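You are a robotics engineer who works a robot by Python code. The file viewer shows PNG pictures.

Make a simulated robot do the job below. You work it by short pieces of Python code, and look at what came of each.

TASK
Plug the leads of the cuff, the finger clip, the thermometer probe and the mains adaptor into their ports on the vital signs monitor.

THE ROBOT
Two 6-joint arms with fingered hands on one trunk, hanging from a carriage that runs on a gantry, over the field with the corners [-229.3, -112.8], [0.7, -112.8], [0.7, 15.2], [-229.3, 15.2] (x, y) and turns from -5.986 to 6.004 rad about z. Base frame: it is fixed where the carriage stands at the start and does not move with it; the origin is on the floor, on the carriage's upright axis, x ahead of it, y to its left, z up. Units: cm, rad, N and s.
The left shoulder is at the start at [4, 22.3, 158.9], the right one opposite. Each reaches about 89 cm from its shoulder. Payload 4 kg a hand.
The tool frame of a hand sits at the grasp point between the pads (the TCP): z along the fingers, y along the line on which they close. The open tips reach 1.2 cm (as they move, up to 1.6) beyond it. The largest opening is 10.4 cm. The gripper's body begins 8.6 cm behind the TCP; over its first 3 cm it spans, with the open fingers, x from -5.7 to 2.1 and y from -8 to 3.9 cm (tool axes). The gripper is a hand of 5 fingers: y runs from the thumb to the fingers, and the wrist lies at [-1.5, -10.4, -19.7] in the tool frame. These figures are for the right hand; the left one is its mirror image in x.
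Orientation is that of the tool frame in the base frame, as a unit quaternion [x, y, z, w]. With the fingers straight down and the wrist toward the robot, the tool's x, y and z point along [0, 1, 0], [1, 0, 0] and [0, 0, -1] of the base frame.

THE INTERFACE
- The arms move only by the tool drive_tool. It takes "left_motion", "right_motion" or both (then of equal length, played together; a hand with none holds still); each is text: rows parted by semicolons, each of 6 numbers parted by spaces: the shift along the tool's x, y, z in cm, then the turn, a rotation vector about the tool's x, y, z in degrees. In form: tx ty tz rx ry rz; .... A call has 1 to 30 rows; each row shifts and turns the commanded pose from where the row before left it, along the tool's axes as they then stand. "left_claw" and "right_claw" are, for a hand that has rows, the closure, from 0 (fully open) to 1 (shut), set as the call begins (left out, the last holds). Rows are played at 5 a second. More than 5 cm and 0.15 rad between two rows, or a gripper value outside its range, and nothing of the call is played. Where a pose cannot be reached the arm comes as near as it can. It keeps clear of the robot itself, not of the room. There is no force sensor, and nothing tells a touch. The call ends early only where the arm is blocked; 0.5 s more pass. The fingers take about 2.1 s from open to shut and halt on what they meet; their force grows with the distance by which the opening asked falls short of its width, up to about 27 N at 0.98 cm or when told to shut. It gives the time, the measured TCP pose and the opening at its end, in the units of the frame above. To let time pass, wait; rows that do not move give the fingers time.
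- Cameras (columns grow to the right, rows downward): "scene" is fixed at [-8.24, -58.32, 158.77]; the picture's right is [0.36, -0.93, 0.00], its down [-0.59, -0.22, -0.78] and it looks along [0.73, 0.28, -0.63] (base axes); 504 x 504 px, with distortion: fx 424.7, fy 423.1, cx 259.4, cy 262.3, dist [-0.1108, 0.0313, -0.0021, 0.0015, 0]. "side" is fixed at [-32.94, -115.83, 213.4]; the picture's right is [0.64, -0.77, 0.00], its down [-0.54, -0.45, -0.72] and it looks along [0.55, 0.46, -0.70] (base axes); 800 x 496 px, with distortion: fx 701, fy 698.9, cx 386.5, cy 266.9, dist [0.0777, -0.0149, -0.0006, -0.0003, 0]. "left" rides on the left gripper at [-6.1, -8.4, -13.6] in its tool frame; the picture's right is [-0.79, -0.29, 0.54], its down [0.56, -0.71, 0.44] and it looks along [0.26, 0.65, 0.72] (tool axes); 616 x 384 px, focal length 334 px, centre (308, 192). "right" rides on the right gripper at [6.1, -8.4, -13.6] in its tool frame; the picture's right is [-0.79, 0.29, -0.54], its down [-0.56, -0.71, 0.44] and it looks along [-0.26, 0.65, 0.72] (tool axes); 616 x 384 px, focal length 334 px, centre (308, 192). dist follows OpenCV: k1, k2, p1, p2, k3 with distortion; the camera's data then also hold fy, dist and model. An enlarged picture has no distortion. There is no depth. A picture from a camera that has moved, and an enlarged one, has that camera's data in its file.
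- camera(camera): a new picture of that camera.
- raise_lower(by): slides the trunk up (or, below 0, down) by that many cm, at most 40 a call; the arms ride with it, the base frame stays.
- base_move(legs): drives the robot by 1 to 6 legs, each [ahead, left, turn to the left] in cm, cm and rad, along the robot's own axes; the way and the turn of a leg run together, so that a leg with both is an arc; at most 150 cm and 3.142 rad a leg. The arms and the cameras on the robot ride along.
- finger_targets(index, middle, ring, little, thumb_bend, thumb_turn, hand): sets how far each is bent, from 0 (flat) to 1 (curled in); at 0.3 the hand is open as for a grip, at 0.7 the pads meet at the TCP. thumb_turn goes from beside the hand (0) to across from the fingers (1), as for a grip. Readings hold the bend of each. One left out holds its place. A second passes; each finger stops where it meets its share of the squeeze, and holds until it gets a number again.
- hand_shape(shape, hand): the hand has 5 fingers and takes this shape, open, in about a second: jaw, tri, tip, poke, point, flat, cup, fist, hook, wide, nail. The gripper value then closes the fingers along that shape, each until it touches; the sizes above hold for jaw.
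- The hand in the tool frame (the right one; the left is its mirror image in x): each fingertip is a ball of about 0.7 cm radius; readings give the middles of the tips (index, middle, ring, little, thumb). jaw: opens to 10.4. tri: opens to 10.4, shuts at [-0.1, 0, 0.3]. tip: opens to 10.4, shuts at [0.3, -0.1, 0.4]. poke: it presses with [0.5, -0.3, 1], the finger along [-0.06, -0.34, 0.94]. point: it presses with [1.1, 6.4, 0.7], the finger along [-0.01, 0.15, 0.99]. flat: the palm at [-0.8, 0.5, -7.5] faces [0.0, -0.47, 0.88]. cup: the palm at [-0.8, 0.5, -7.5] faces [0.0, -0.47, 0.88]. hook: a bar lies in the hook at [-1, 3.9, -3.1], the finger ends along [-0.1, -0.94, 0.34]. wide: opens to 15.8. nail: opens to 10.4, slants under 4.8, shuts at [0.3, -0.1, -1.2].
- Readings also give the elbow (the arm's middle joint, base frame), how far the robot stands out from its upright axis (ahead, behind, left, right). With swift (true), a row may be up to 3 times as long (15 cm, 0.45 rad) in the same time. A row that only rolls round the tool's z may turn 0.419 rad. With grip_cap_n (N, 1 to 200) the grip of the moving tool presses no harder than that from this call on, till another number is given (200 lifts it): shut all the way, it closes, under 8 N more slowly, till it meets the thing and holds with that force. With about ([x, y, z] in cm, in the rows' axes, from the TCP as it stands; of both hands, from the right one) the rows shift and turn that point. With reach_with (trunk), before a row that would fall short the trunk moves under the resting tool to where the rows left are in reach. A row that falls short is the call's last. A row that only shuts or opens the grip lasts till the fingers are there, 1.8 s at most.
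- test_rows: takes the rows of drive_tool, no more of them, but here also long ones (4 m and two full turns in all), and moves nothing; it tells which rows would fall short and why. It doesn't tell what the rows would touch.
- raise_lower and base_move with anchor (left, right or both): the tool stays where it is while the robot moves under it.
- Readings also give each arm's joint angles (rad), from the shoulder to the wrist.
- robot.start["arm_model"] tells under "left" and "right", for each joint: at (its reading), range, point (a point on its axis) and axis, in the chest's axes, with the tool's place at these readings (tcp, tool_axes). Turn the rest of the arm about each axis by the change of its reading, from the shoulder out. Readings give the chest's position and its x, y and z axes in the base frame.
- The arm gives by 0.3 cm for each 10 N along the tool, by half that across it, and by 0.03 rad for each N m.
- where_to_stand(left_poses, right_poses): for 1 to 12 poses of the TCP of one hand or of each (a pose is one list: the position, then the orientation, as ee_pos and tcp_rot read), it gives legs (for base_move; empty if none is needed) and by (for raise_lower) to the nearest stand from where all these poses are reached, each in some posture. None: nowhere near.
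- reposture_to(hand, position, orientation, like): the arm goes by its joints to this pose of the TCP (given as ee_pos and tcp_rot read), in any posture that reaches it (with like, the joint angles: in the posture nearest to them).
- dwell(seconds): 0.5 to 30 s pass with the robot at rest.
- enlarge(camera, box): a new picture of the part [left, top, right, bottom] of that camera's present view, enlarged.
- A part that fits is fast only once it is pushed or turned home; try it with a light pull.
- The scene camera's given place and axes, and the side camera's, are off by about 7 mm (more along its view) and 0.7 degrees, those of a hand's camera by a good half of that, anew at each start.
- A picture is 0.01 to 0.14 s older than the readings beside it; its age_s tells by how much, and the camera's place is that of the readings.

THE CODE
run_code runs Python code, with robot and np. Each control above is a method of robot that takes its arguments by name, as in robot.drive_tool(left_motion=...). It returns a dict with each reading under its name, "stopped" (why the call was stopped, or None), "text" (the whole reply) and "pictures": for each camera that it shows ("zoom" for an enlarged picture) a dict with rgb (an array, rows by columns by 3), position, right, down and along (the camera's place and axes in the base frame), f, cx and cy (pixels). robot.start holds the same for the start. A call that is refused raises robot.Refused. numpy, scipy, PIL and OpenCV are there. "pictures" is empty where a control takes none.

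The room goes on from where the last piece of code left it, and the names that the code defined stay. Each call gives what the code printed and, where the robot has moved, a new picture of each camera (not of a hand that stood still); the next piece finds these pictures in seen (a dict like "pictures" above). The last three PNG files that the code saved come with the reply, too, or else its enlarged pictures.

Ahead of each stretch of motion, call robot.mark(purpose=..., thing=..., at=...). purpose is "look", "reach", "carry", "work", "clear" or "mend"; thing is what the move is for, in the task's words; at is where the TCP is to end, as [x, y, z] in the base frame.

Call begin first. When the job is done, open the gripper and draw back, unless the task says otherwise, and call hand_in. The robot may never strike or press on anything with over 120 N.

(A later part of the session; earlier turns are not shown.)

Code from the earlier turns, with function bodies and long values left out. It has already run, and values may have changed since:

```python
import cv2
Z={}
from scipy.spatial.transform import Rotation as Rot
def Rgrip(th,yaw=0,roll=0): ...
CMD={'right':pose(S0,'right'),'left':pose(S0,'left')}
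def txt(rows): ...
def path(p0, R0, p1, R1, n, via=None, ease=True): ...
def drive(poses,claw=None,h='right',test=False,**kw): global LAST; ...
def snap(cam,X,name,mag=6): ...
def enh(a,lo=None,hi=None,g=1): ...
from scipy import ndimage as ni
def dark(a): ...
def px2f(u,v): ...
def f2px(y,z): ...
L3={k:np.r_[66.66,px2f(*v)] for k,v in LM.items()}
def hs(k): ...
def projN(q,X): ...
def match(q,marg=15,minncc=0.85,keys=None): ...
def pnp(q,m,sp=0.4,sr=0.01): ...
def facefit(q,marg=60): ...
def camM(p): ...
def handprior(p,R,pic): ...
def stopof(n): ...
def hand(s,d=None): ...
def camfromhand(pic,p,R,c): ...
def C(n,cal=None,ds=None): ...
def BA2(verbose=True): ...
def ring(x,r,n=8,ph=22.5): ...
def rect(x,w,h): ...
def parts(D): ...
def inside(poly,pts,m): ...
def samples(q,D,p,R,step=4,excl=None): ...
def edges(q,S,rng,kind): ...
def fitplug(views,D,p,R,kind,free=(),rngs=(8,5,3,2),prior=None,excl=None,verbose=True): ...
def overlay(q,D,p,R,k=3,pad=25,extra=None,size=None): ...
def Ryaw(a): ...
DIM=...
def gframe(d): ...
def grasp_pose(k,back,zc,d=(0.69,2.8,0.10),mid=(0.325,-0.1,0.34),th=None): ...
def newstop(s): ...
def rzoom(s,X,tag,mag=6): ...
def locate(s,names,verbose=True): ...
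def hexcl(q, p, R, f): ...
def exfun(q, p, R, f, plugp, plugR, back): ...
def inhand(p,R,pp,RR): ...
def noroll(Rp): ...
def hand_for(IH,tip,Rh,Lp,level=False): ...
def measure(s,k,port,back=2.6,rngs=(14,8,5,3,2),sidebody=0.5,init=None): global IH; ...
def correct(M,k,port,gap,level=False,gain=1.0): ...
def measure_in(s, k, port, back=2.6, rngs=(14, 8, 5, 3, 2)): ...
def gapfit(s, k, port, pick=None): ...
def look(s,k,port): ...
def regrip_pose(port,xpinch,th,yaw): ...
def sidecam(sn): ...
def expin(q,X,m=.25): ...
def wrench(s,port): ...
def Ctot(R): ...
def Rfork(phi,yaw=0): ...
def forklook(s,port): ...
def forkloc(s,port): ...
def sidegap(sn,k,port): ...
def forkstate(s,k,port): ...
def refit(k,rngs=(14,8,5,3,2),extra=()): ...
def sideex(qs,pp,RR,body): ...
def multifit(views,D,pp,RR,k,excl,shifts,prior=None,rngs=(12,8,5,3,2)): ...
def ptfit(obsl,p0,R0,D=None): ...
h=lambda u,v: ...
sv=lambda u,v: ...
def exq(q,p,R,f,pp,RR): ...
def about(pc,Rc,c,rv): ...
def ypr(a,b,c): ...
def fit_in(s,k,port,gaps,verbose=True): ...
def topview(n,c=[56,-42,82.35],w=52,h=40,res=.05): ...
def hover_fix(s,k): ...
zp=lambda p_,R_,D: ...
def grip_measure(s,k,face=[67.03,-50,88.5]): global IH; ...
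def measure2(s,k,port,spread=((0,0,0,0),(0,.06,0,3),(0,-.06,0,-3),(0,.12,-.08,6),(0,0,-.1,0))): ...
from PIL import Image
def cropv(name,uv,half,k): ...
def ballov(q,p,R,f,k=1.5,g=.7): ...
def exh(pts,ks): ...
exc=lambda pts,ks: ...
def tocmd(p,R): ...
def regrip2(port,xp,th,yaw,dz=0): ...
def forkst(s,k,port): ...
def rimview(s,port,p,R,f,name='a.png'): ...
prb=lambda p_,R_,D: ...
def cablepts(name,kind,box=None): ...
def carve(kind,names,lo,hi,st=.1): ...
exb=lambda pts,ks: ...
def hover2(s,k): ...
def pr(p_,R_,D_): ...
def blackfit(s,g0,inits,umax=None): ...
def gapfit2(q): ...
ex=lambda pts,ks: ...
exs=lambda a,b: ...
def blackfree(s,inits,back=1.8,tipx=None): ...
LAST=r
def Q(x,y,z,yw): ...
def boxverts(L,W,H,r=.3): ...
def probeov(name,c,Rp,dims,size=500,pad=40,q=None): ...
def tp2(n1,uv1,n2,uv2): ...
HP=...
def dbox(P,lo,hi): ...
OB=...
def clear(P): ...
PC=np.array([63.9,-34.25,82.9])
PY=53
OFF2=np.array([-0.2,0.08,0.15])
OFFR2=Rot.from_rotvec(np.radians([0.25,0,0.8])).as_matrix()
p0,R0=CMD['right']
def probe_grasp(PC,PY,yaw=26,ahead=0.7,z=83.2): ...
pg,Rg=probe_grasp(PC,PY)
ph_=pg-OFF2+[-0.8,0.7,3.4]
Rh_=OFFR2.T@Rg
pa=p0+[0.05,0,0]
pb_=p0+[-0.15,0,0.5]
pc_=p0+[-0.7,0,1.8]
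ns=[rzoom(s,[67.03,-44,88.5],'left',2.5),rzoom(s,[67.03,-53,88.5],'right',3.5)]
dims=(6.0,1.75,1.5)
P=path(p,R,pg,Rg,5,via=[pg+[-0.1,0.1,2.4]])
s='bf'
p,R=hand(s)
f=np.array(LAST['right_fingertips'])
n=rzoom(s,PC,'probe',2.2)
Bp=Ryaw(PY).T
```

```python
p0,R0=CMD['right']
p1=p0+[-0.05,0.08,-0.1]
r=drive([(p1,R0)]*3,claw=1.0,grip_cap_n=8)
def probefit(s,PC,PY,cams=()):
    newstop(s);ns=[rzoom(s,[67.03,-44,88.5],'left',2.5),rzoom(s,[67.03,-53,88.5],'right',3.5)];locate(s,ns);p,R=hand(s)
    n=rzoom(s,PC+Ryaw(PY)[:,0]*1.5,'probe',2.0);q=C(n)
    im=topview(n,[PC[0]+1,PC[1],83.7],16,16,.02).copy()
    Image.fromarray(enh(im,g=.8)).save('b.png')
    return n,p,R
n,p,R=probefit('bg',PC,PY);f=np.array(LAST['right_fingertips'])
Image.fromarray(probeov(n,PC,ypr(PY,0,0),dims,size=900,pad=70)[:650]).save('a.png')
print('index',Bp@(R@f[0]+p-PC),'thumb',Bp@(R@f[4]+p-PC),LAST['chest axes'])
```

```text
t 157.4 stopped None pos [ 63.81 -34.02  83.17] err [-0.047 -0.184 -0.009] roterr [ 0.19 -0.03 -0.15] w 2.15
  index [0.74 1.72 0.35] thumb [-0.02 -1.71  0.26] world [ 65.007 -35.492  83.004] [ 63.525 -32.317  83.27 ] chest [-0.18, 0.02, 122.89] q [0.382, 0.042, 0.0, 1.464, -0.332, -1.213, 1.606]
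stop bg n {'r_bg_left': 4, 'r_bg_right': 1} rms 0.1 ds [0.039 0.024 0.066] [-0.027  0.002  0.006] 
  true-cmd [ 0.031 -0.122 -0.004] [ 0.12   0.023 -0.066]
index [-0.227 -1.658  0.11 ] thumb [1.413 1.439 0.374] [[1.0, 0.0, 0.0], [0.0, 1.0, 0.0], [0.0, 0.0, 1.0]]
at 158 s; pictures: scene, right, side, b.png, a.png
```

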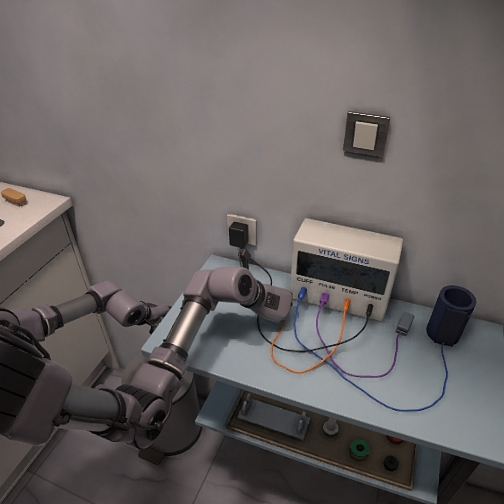

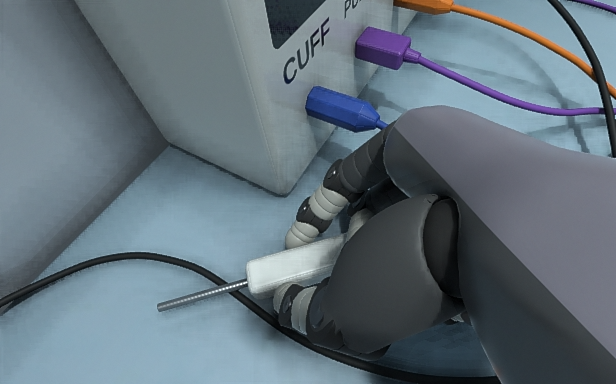

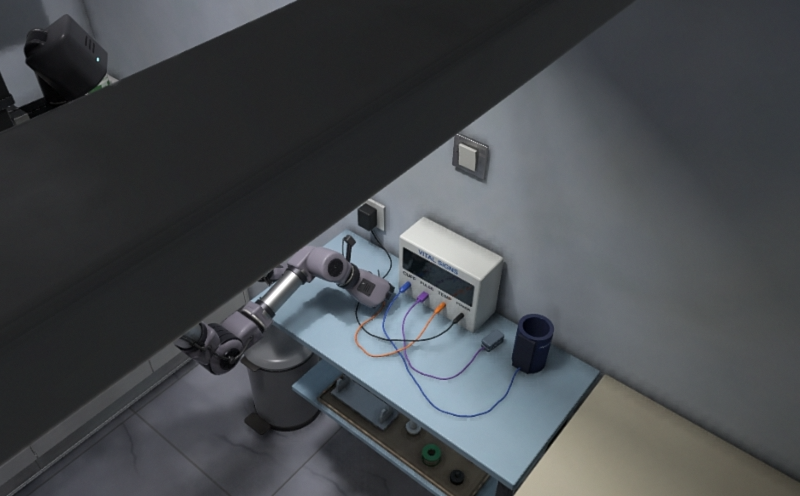

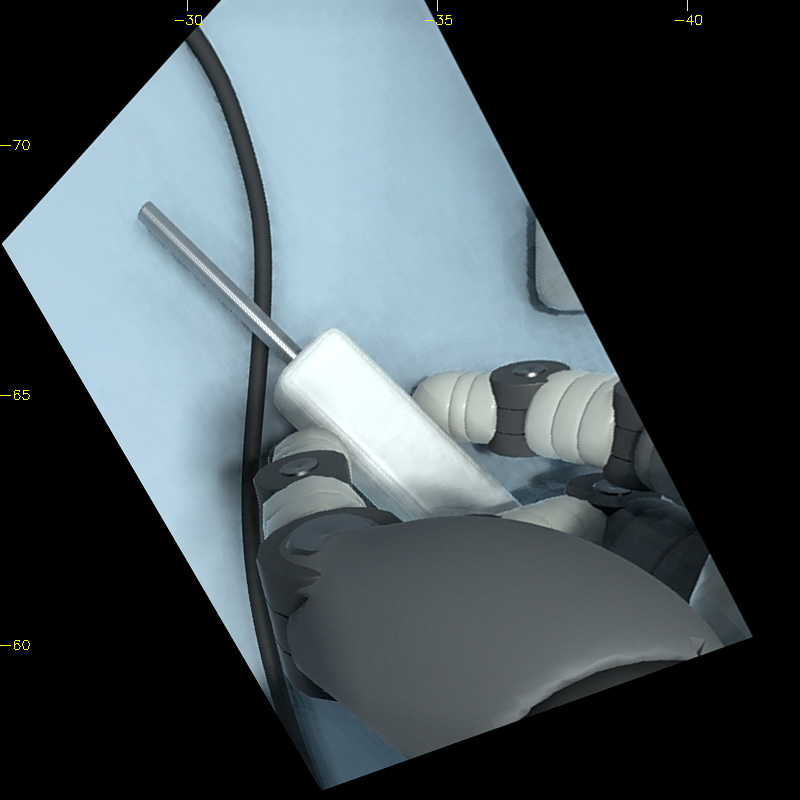

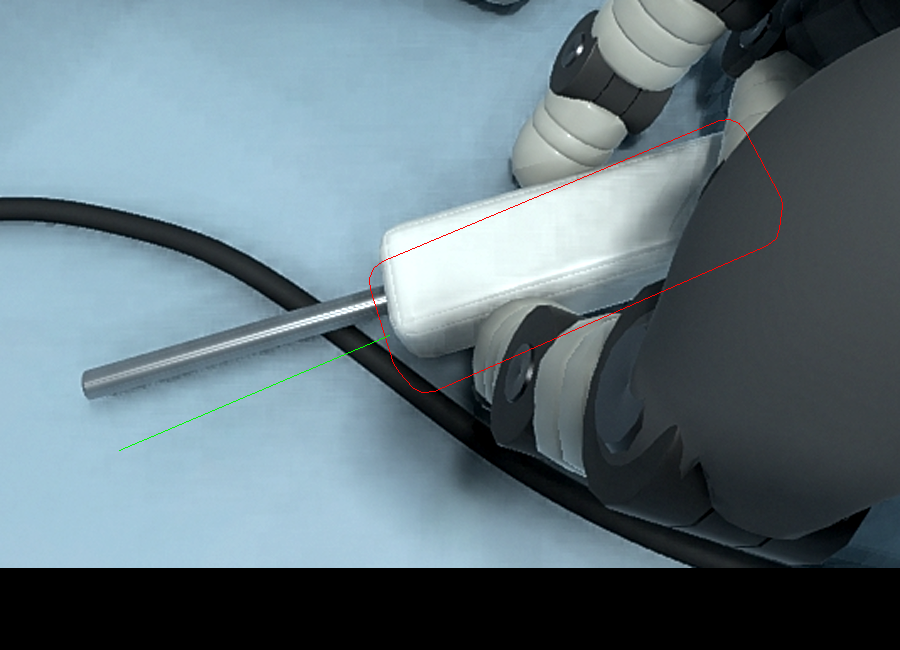

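```python
PC=np.array([63.8,-34.45,82.9]);PCt=np.array([63.45,-33.85,82.9])
p0,R0=CMD['right'];P=[]
for s_ in np.linspace(0,1,10)[1:]:
    e=0.45*s_+0.55*(3*s_*s_-2*s_**3)
    a,b=about(p0,R0,PC,[0,0,-47*e]);P.append((a+(PCt-PC)*e+[0,0,0.15*np.sin(np.pi*s_)],b))
clear(P);drive(P,test=True)
robot.mark(purpose='mend',thing='thermometer probe: turn it back as it lay',at=[float(v) for v in P[-1][0]])
r=drive(P)
s='bh';newstop(s)
try: locate(s,[rzoom(s,[67.03,-44,88.5],'left',2.5),rzoom(s,[67.03,-53,88.5],'right',3.5)])
except Exception as e: print(e)
n=rzoom(s,PCt+[1.5,0,0],'probe',2.0)
Image.fromarray(probeov(n,PCt,ypr(0,0,0),dims,size=900,pad=70)[:650]).save('a.png')
snap('side',np.array([58,-37,83]),'sd_pr3',4);Image.fromarray(enh(Z['sd_pr3']['rgb'],g=.8)).save('b.png')
```

```text
mon 1.59 (0, 'dip');   blue 1.21 (0, 'pip');   purple 6.42 (0, 'mcp');   orange 11.97 (0, 'mcp');   bluecab 1.18 (0, 'mb');   wall 9.97 (8, 'th');
max step 0.06946518610285826 0.11590039655561798
every row is in reach
right fingertips at the last pose, as now bent (base frame): [[63.7, -35.2, 83.0], [60.6, -31.6, 86.5], [59.3, -30.3, 86.3], [58.2, -29.1, 85.9], [64.8, -32.3, 83.1]]
t 159.9 stopped None pos [ 63.92 -33.44  83.21] err [-0.018  0.033  0.031] roterr [-0.03 -0.18 -0.18] w 1.99
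  index [0.65 1.56 0.39] thumb [-0.11 -1.37  0.27] world [ 63.712 -35.148  82.993] [ 64.741 -32.305  83.184] chest [-0.18, 0.02, 122.89] q [0.618, -0.127, 0.0, 1.007, -0.831, -1.518, 2.482]
stop bh n {'r_bh_left': 6, 'r_bh_right': 5} rms 0.15 ds [ 0.129 -0.011 -0.015] [-0.018  0.014  0.113] 
  true-cmd [ 0.137 -0.008  0.034] [-0.059 -0.098 -0.019]
at 160 s; pictures: scene, right, side, a.png, b.png
```

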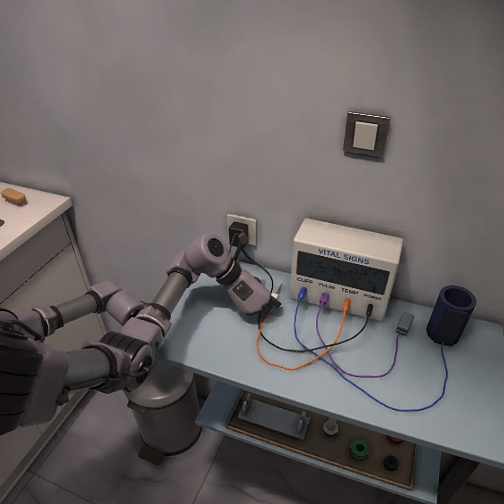

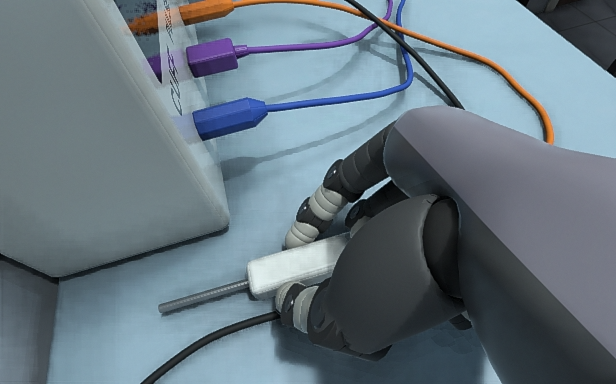

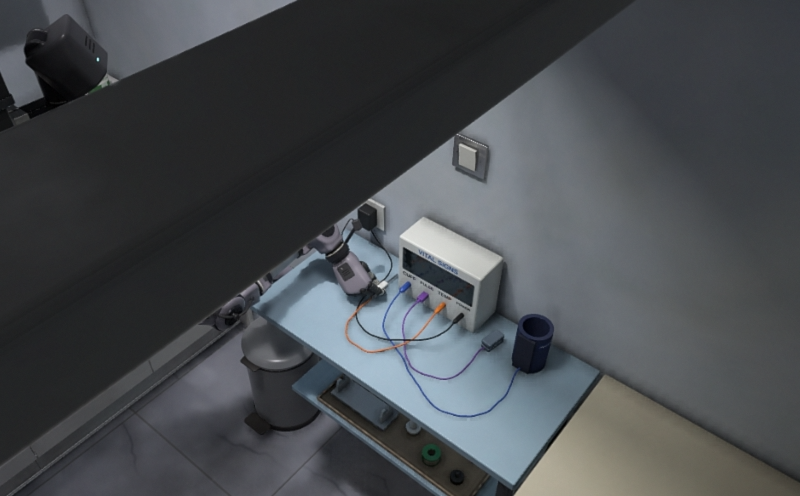

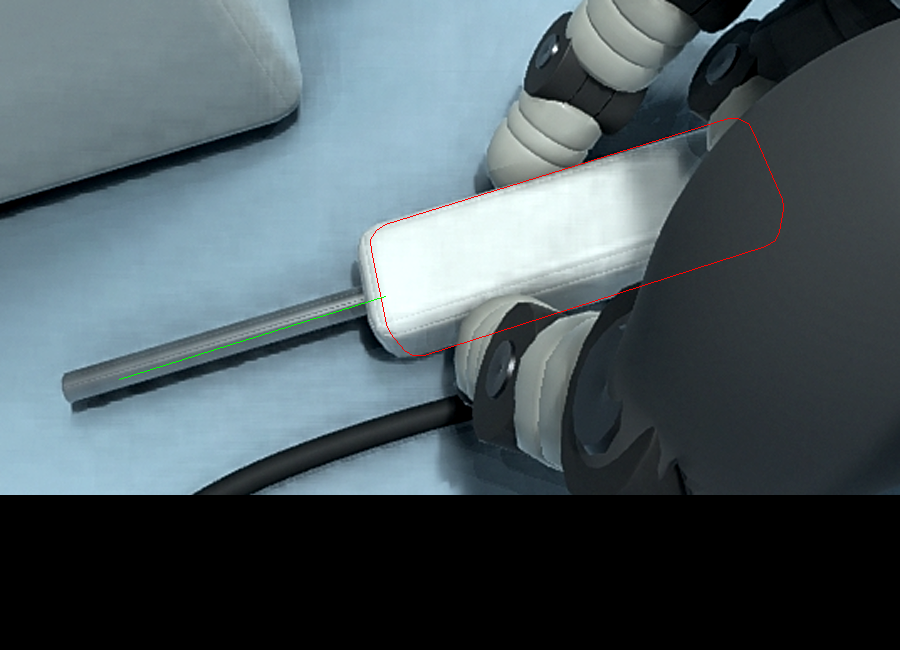

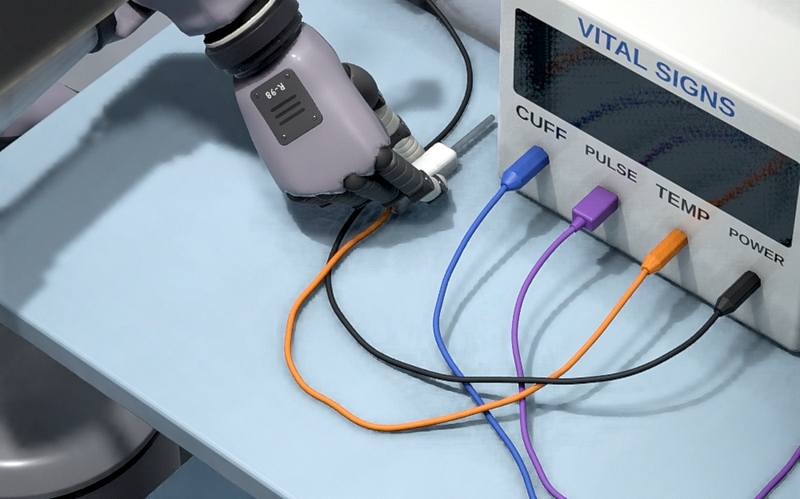

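```python
p0,R0=CMD['right']
robot.mark(purpose='clear',thing='thermometer probe',at=[float(v) for v in p0+[-8,2,14]])
r=drive([(p0+[0,0,-0.03],R0),(p0+[0,0,0.0],R0),(p0+[0,0,0.15],R0)],claw=0.68)
s='bi';newstop(s)
try: locate(s,[rzoom(s,[67.03,-44,88.5],'left',2.5),rzoom(s,[67.03,-53,88.5],'right',3.5)])
except Exception as e: print(e)
n=rzoom(s,PCt+[1.5,0,0],'probe',2.0)
Image.fromarray(probeov(n,PCt+[.15,0,0],ypr(0,0,0),dims,size=900,pad=70)[:650]).save('a.png')
```

```text
t 161.8 stopped None pos [ 63.92 -33.38  83.34] err [-0.018  0.093  0.011] roterr [-0.21 -0.14 -0.01] w 3.36
  index [0.8  2.68 0.46] thumb [ 0.03 -2.52  0.28] world [ 63.254 -36.108  82.958] [ 65.442 -31.368  83.592] chest [-0.16, 0.01, 122.89] q [0.616, -0.131, 0.0, 1.014, -0.834, -1.522, 2.477]
stop bi n {'r_bi_left': 6, 'r_bi_right': 5} rms 0.16 ds [ 0.023 -0.025  0.03 ] [-0.027  0.001  0.016] 
  true-cmd [0.098 0.029 0.002] [-0.204 -0.102  0.03 ]
at 162 s; pictures: scene, right, side, a.png
```

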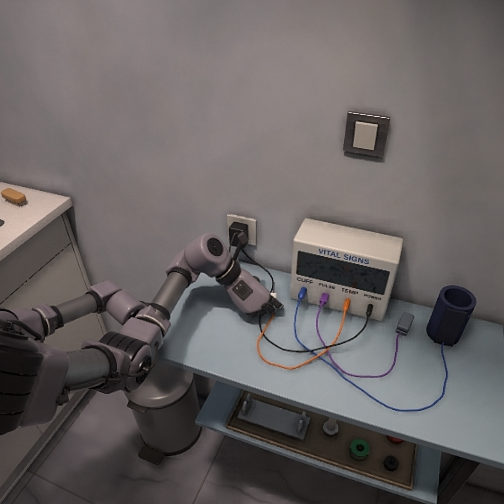

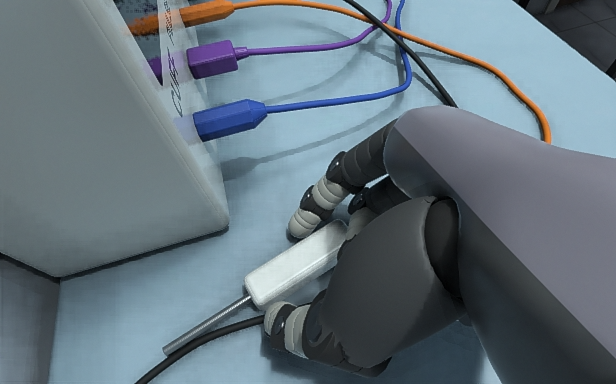

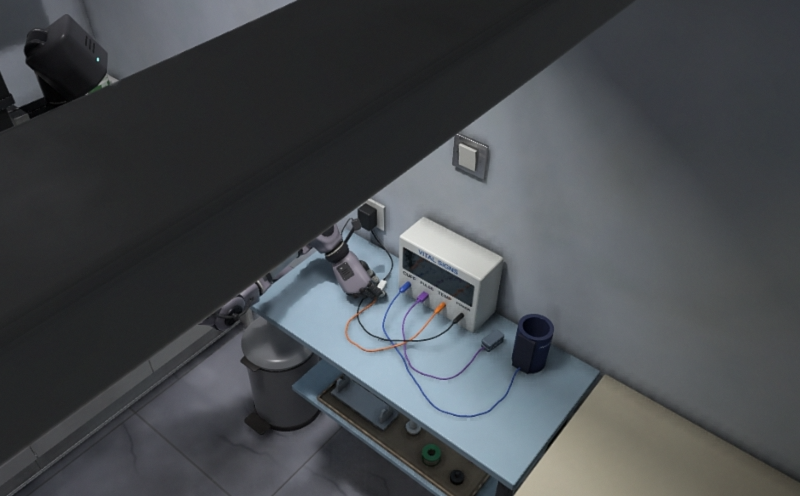

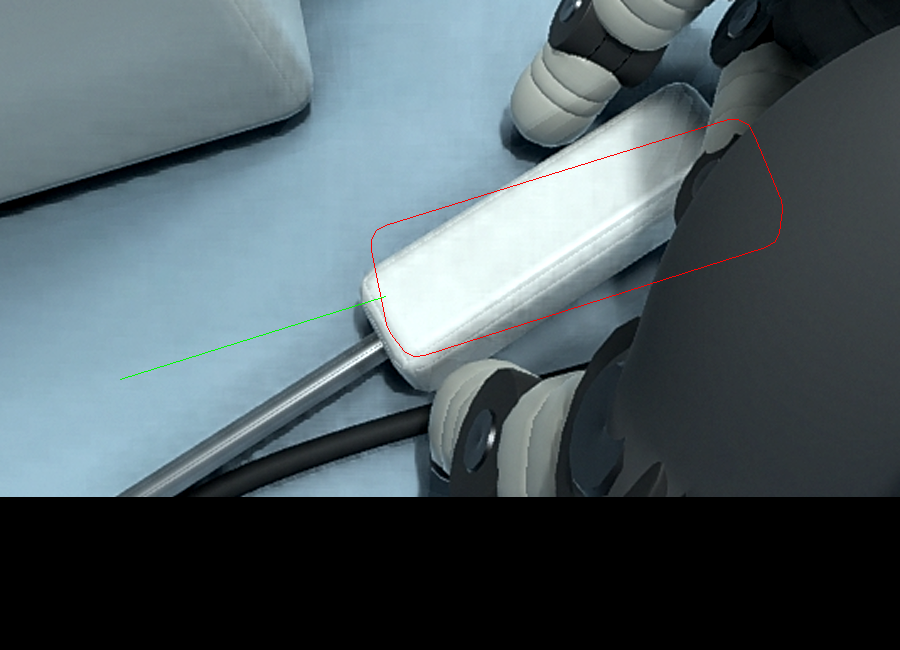

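```python
def tipline(n):
    # direction of the probe from the long edges of its white top face
    q=C(n);im=topview(n,[65,-34,83.68],12,14,.02);g=im.astype(float).mean(2)
    m=(g>np.percentile(g[g>5],99)*.80)&(np.abs(im[...,0].astype(int)-im[...,2])<22)
    m=ni.binary_opening(m,iterations=6);lab,k_=ni.label(m);i=np.argmax(ni.sum(m,lab,range(1,k_+1)))+1;m=lab==i
    v,u=np.nonzero(m);rows=np.unique(v);rows=rows[(rows>rows.min()+35)&(rows<rows.min()+170)]
    r_=np.array([u[v==j].max() for j in rows]);a=np.polyfit(rows,r_,1)
    return np.degrees(np.arctan(a[0])),72-v.min()*.02,-28-np.polyval(a,rows[0])*.02,im
a0=tipline(n);print(a0[:3])
LAST=robot.dwell(seconds=8)
s='bj';newstop(s);locate(s,[rzoom(s,[67.03,-44,88.5],'left',2.5),rzoom(s,[67.03,-53,88.5],'right',3.5)])
n2=rzoom(s,PCt+[1.5,0,0],'probe',2.0);a1=tipline(n2);print(a1[:3])
Image.fromarray(enh(np.hstack([a0[3],a1[3]]),g=.8)).save('a.png')
```

```text
(np.float64(15.495255853576506), np.float64(66.74), np.float64(-34.15635157545605))
stop bj n {'r_bj_left': 6, 'r_bj_right': 5} rms 0.18 ds [ 0.04 -0.02  0.11] [-0.065 -0.    -0.011] 
  true-cmd [ 0.039  0.076 -0.033] [-0.052  0.017  0.029]
(np.float64(15.219035394213845), np.float64(66.72), np.float64(-34.14817247097844))
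at 170 s; pictures: scene, side, a.png
```

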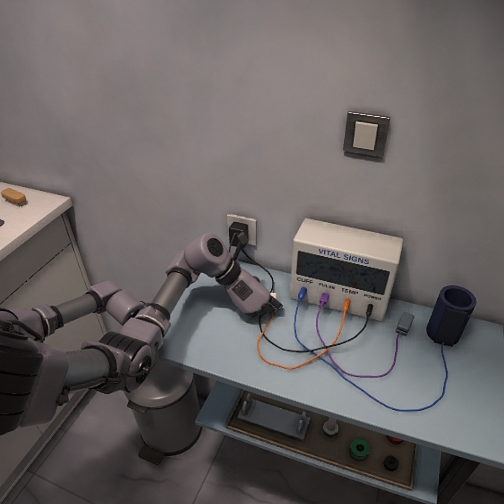

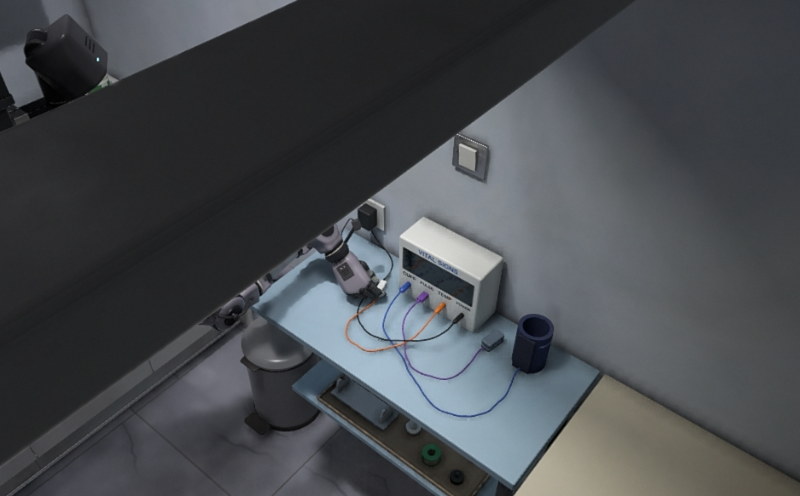

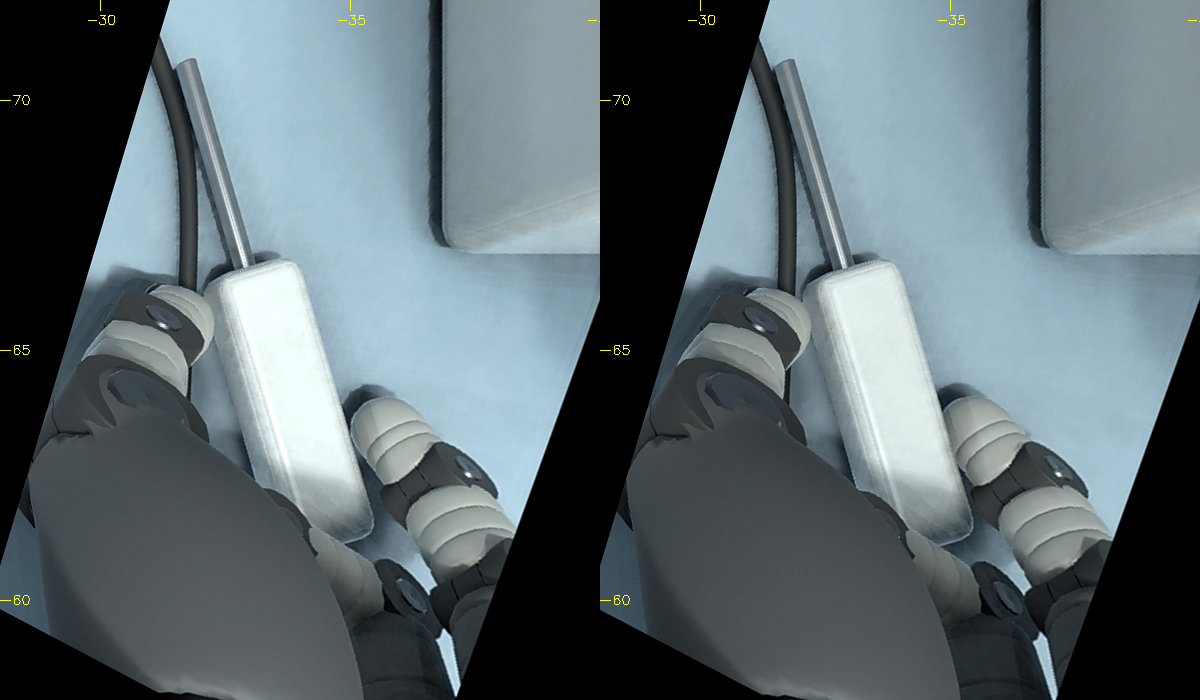

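```python
p0,R0=CMD['right']
pe=np.array([50.0,-34.0,101.0]);Re=Ryaw(12)@R0
pl=p0+[0,0,2.6]
P=[(p0+[0,0,0.6],R0),(p0+[0,0,1.5],R0),(pl,R0)]+path(pl,R0,pe,Re,9,via=[pl+[-0.3,0.3,7.0]],ease=False)
P=P[:-1]+[(P[-2][0]*.35+pe*.65,Re),(pe,Re)]
clear(P);drive(P,test=True)
robot.mark(purpose='clear',thing='thermometer probe and monitor',at=[float(v) for v in pe])
r=drive(P,claw=0.0,grip_cap_n=200)
snap('side',np.array([65,-49,87]),'sd_f1',6);snap('side',np.array([63,-33,83]),'sd_f2',6);snap('scene',np.array([63,-33,83]),'sc_f2',6);snap('scene',np.array([65,-49,87]),'sc_f1',6)
print('gaps',[round(sidegap('sd_f1',k_,po),3) for k_,po in(('blue','CUFF'),('purple','PULSE'),('orange','TEMP'),('black','POWER'))])
Image.fromarray(np.hstack([enh(Z['sd_f1']['rgb'],g=.8),enh(Z['sc_f1']['rgb'],g=.8)[:Z['sd_f1']['rgb'].shape[0]]])).save('a.png')
Image.fromarray(np.hstack([probeov(n_,np.array([64.05,-33.9,82.9]),ypr(15.5,0,0),dims,size=520,pad=70) for n_ in('sd_f2','sc_f2')])).save('b.png')
```

```text
mon 3.25 (0, 'idx');   blue 3.22 (2, 'dip');   purple 8.4 (1, 'pip');   orange 13.94 (1, 'pip');   bluecab 3.13 (0, 'pip');   wall 9.97 (0, 'th');
max step 3.0871877499532876 0.023271056693257783
every row is in reach
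right fingertips at the last pose, as now bent (base frame): [[50.0, -36.4, 100.7], [46.5, -32.8, 104.1], [45.0, -31.8, 103.9], [43.6, -30.9, 103.6], [51.0, -31.6, 101.1]]
t 172.8 stopped None pos [ 49.87 -33.85 101.  ] err [-0.13  0.15  0.  ] roterr [ 0.09 -0.01 -0.23] w 9.71
  index [1.08 5.55 0.43] thumb [-0.01 -5.88  0.18] world [ 48.943 -39.395 100.263] [ 52.047 -28.465 101.935] chest [-0.17, 0.02, 122.89] q [0.452, -0.188, 0.0, 1.979, -0.918, -1.915, 1.702]
gaps [np.float64(-0.02), np.float64(-0.11), np.float64(-0.02), np.float64(0.01)]
at 176 s; pictures: scene, right, side, a.png, b.png
```

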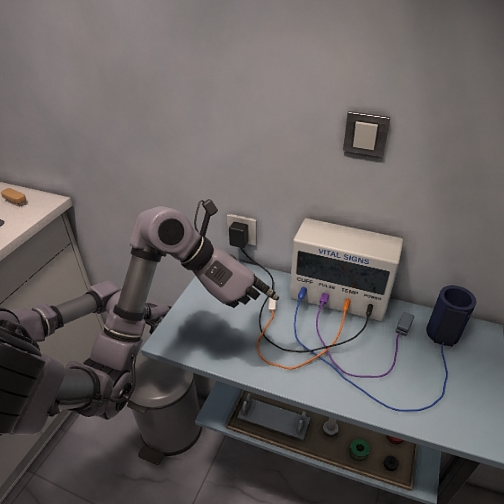

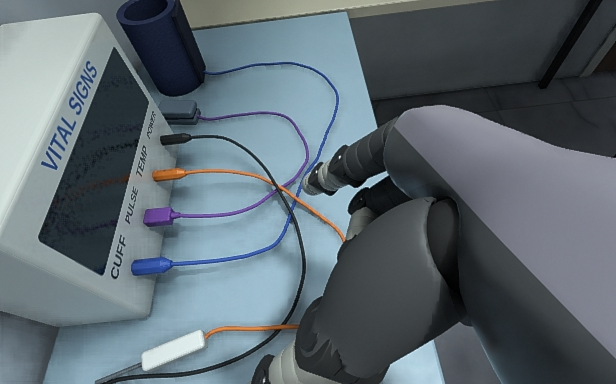

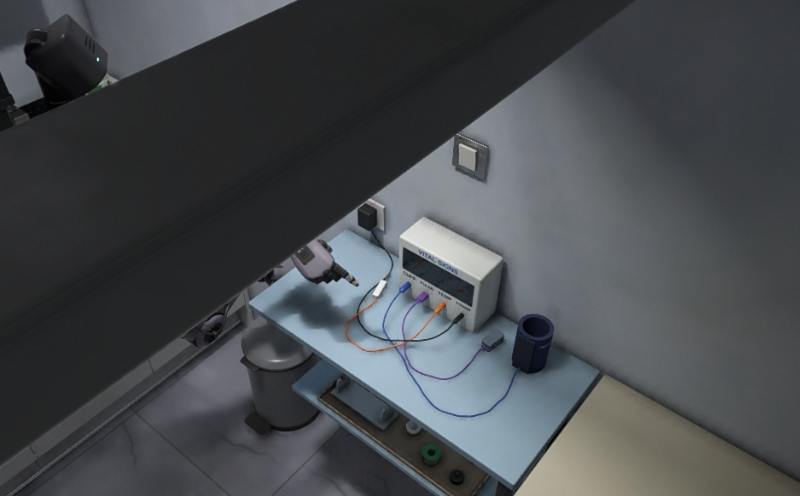

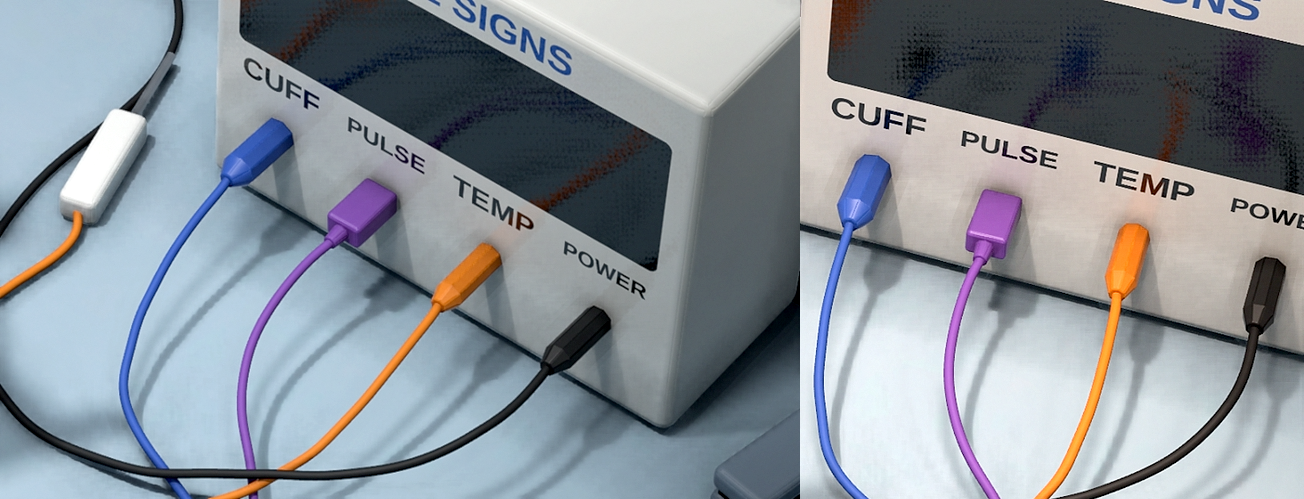

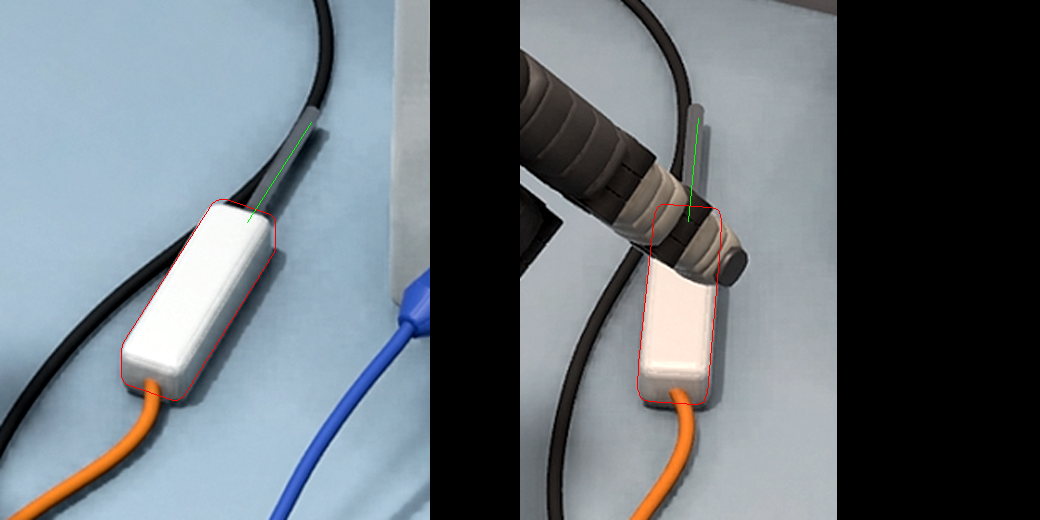

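```python
q=C('r_bj_left');Xp=L3['PULSE'];Dp=DIM['purple']
ims=[]
for nm in ('r_bj_left','r_bf_left'):
    q=C(nm)
    _,pp,RR=fitplug([q,sidecam('sd_f1')],Dp,Xp-[.05,0,0],np.eye(3),'purple',rngs=(4,3,2),excl={0:lambda a,b:b==1,1:lambda a,b:b==1})
    print('purple shoulder-port',pp-Xp)
    ims.append(enh(overlay(q,Dp,pp,RR,size=650,pad=25,extra=[Xp]),g=.8))
Image.fromarray(np.hstack(ims)).save('a.png')
print([ (n_,round(sidegap(n_,'purple','PULSE'),3)) for n_ in ('sd_an','sd_be','sd_f1')])
Z['sd_now']=robot.camera(camera='side')['pictures']['side'];Z['sc_now']=robot.camera(camera='scene')['pictures']['scene']
a=np.hstack([cv2.resize(Z[n_]['rgb'][120:496,230:630],None,fx=1.8,fy=1.8,interpolation=cv2.INTER_CUBIC) for n_ in('sd_start','sd_now')])
Image.fromarray(enh(a,g=.8)).save('b.png')
```

```text
purple n 142 med 0.16 p [ 66.96 -46.56  87.08] ypr [-0.73 -0.93 -0.52] sd [0.005 0.013 0.01 ] [0.53 0.36 0.46] {}
purple shoulder-port [-0.067 -0.005  0.027]
purple n 140 med 0.12 p [ 66.959 -46.548  87.08 ] ypr [-0.27 -1.21 -0.4 ] sd [0.005 0.013 0.011] [0.6  0.39 0.47] {}
purple shoulder-port [-0.068  0.007  0.026]
[('sd_an', np.float64(-0.09)), ('sd_be', np.float64(-0.1)), ('sd_f1', np.float64(-0.11))]
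at 179 s; pictures: a.png, b.png
```

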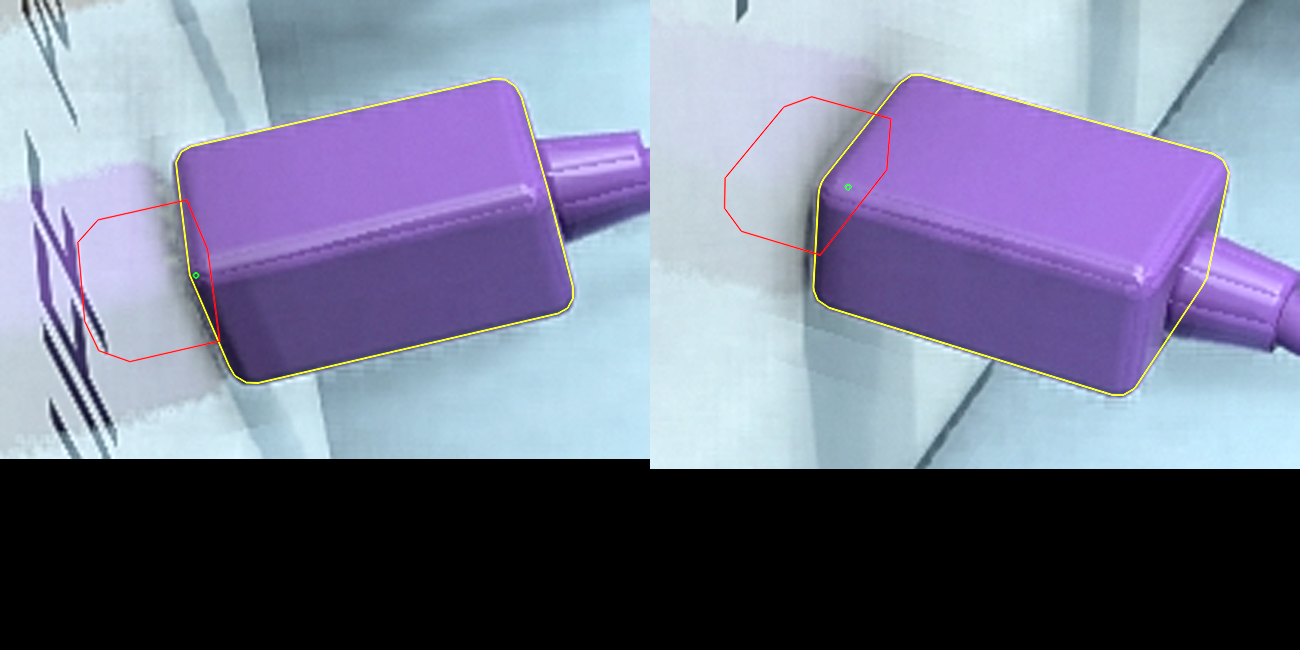

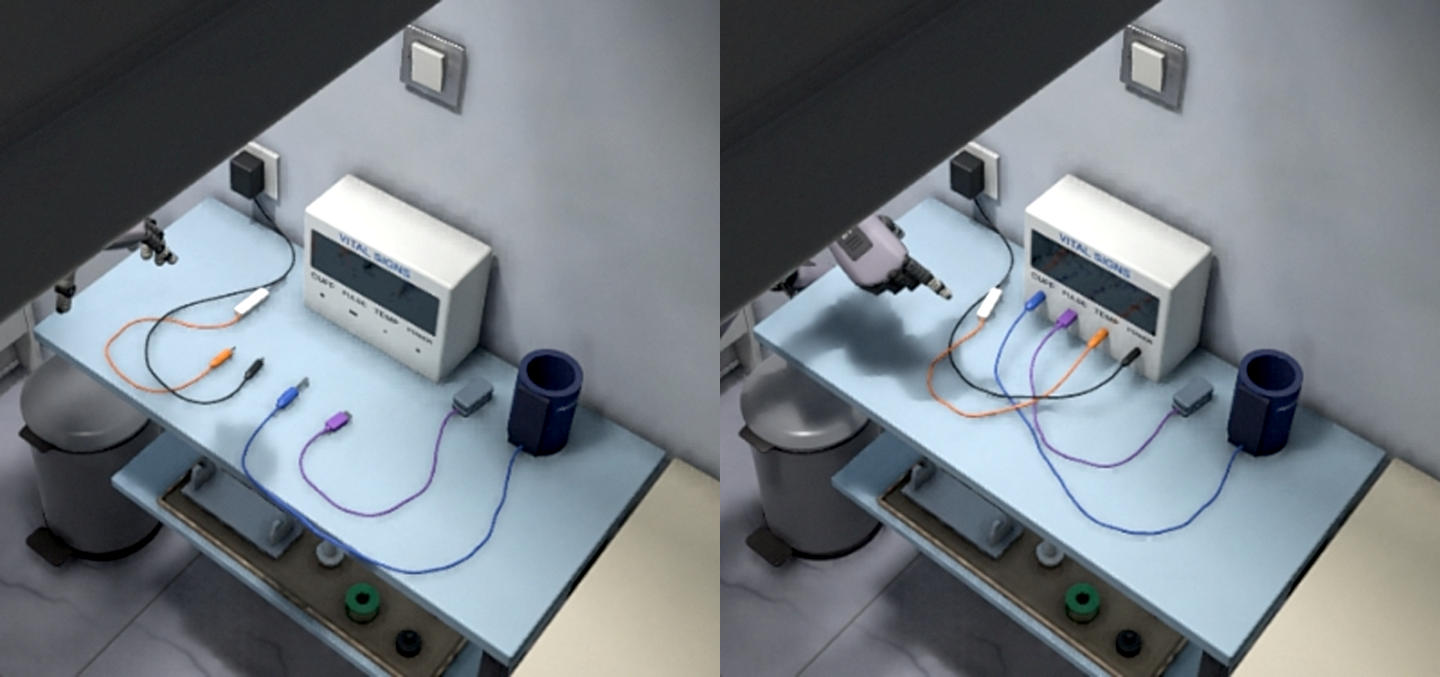

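```python
ims=[]
for s_ in 'fghijklmno':
    for t_ in ('plug6','plug'):
        n_='r_%s_%s'%(s_,t_)
        if n_ in Z:
            q=C(n_);u=projN(q,Xp+[-0.3,0,0]);sc=q['f']/2005
            if not(0<u[0]<616 and 0<u[1]<384): continue
            M_=np.array([[1.3/sc,0,150-u[0]*1.3/sc],[0,1.3/sc,170-u[1]*1.3/sc]])
            im=enh(cv2.warpAffine(q['rgb'],M_,(380,340),flags=cv2.INTER_CUBIC),g=.8).copy()
            for dy in(-.83,.83):
                a_=projN(q,np.array([Xp+[0,dy,.58],Xp+[0,dy*.6,.58]]));a_=(a_@M_[:,:2].T+M_[:,2]).round().astype(int);cv2.line(im,tuple(map(int,a_[0])),tuple(map(int,a_[1])),(0,255,0),1)
            cv2.putText(im,s_+' %.2f'%hand(s_)[0][0],(5,20),0,.6,(255,255,0),2);ims.append(im);break
while len(ims)%4: ims.append(ims[0]*0)
Image.fromarray(np.vstack([np.hstack(ims[i:i+4]) for i in range(0,len(ims),4)])).save('a.png')
D2,pp,RR=fitplug([C('r_bj_left'),C('r_bi_left'),C('r_bh_left'),C('r_bf_left'),C('r_bg_left'),sidecam('sd_f1')],Dp,Xp-[.06,0,0],np.eye(3),'purple',free=('Lb','bw','bh','rr'),rngs=(3,2,2),excl={i:(lambda a,b:b==1) for i in range(6)})
print(pp-Xp)
for k_,po in (('blue','CUFF'),('orange','TEMP')):
    vs=[C('r_bj_left'),C('r_bf_left'),C('r_bj_right'),sidecam('sd_f1')]
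    p1,R1=multifit(vs,DIM[k_],L3[po]-[.02,0,0],np.eye(3),k_,{i:(lambda a,b:b==1) for i in range(4)},[((0,0,0),0)],rngs=(4,3,2));print(k_,p1-L3[po])
```

```text
purple n 514 med 0.19 p [ 66.97  -46.557  87.077] ypr [-0.73 -0.93 -1.71] sd [0.005 0.01  0.007] [0.86 0.24 0.32] {'Lb': 2.759, 'bw': 1.64, 'bh': 1.184, 'rr': 0.192}
[-0.057 -0.001  0.023]
score 455 [ 66.994 -41.005  87.103] [ 0.358 -0.08   3.679]
blue [-0.034  0.049  0.048]
score 544 [ 66.998 -52.056  87.093] [  0.314  -0.41  -18.821]
orange [-0.028 -0.007  0.039]
at 179 s; pictures: a.png
```

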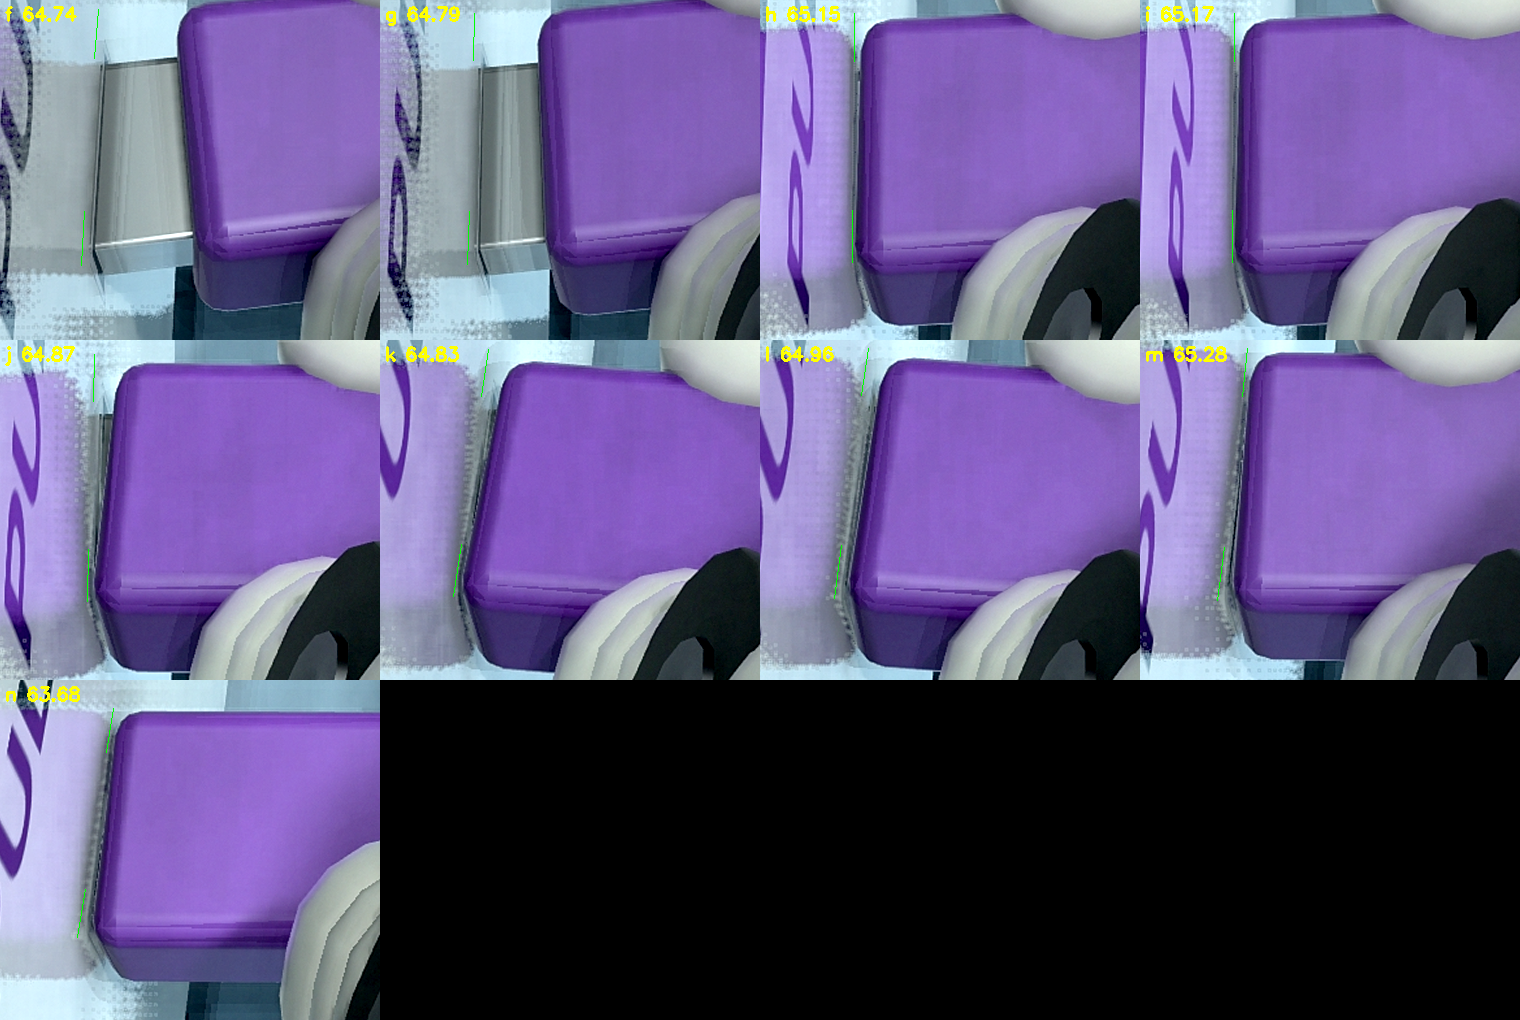

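Request:
hand_in()

```text
Handed in.
```

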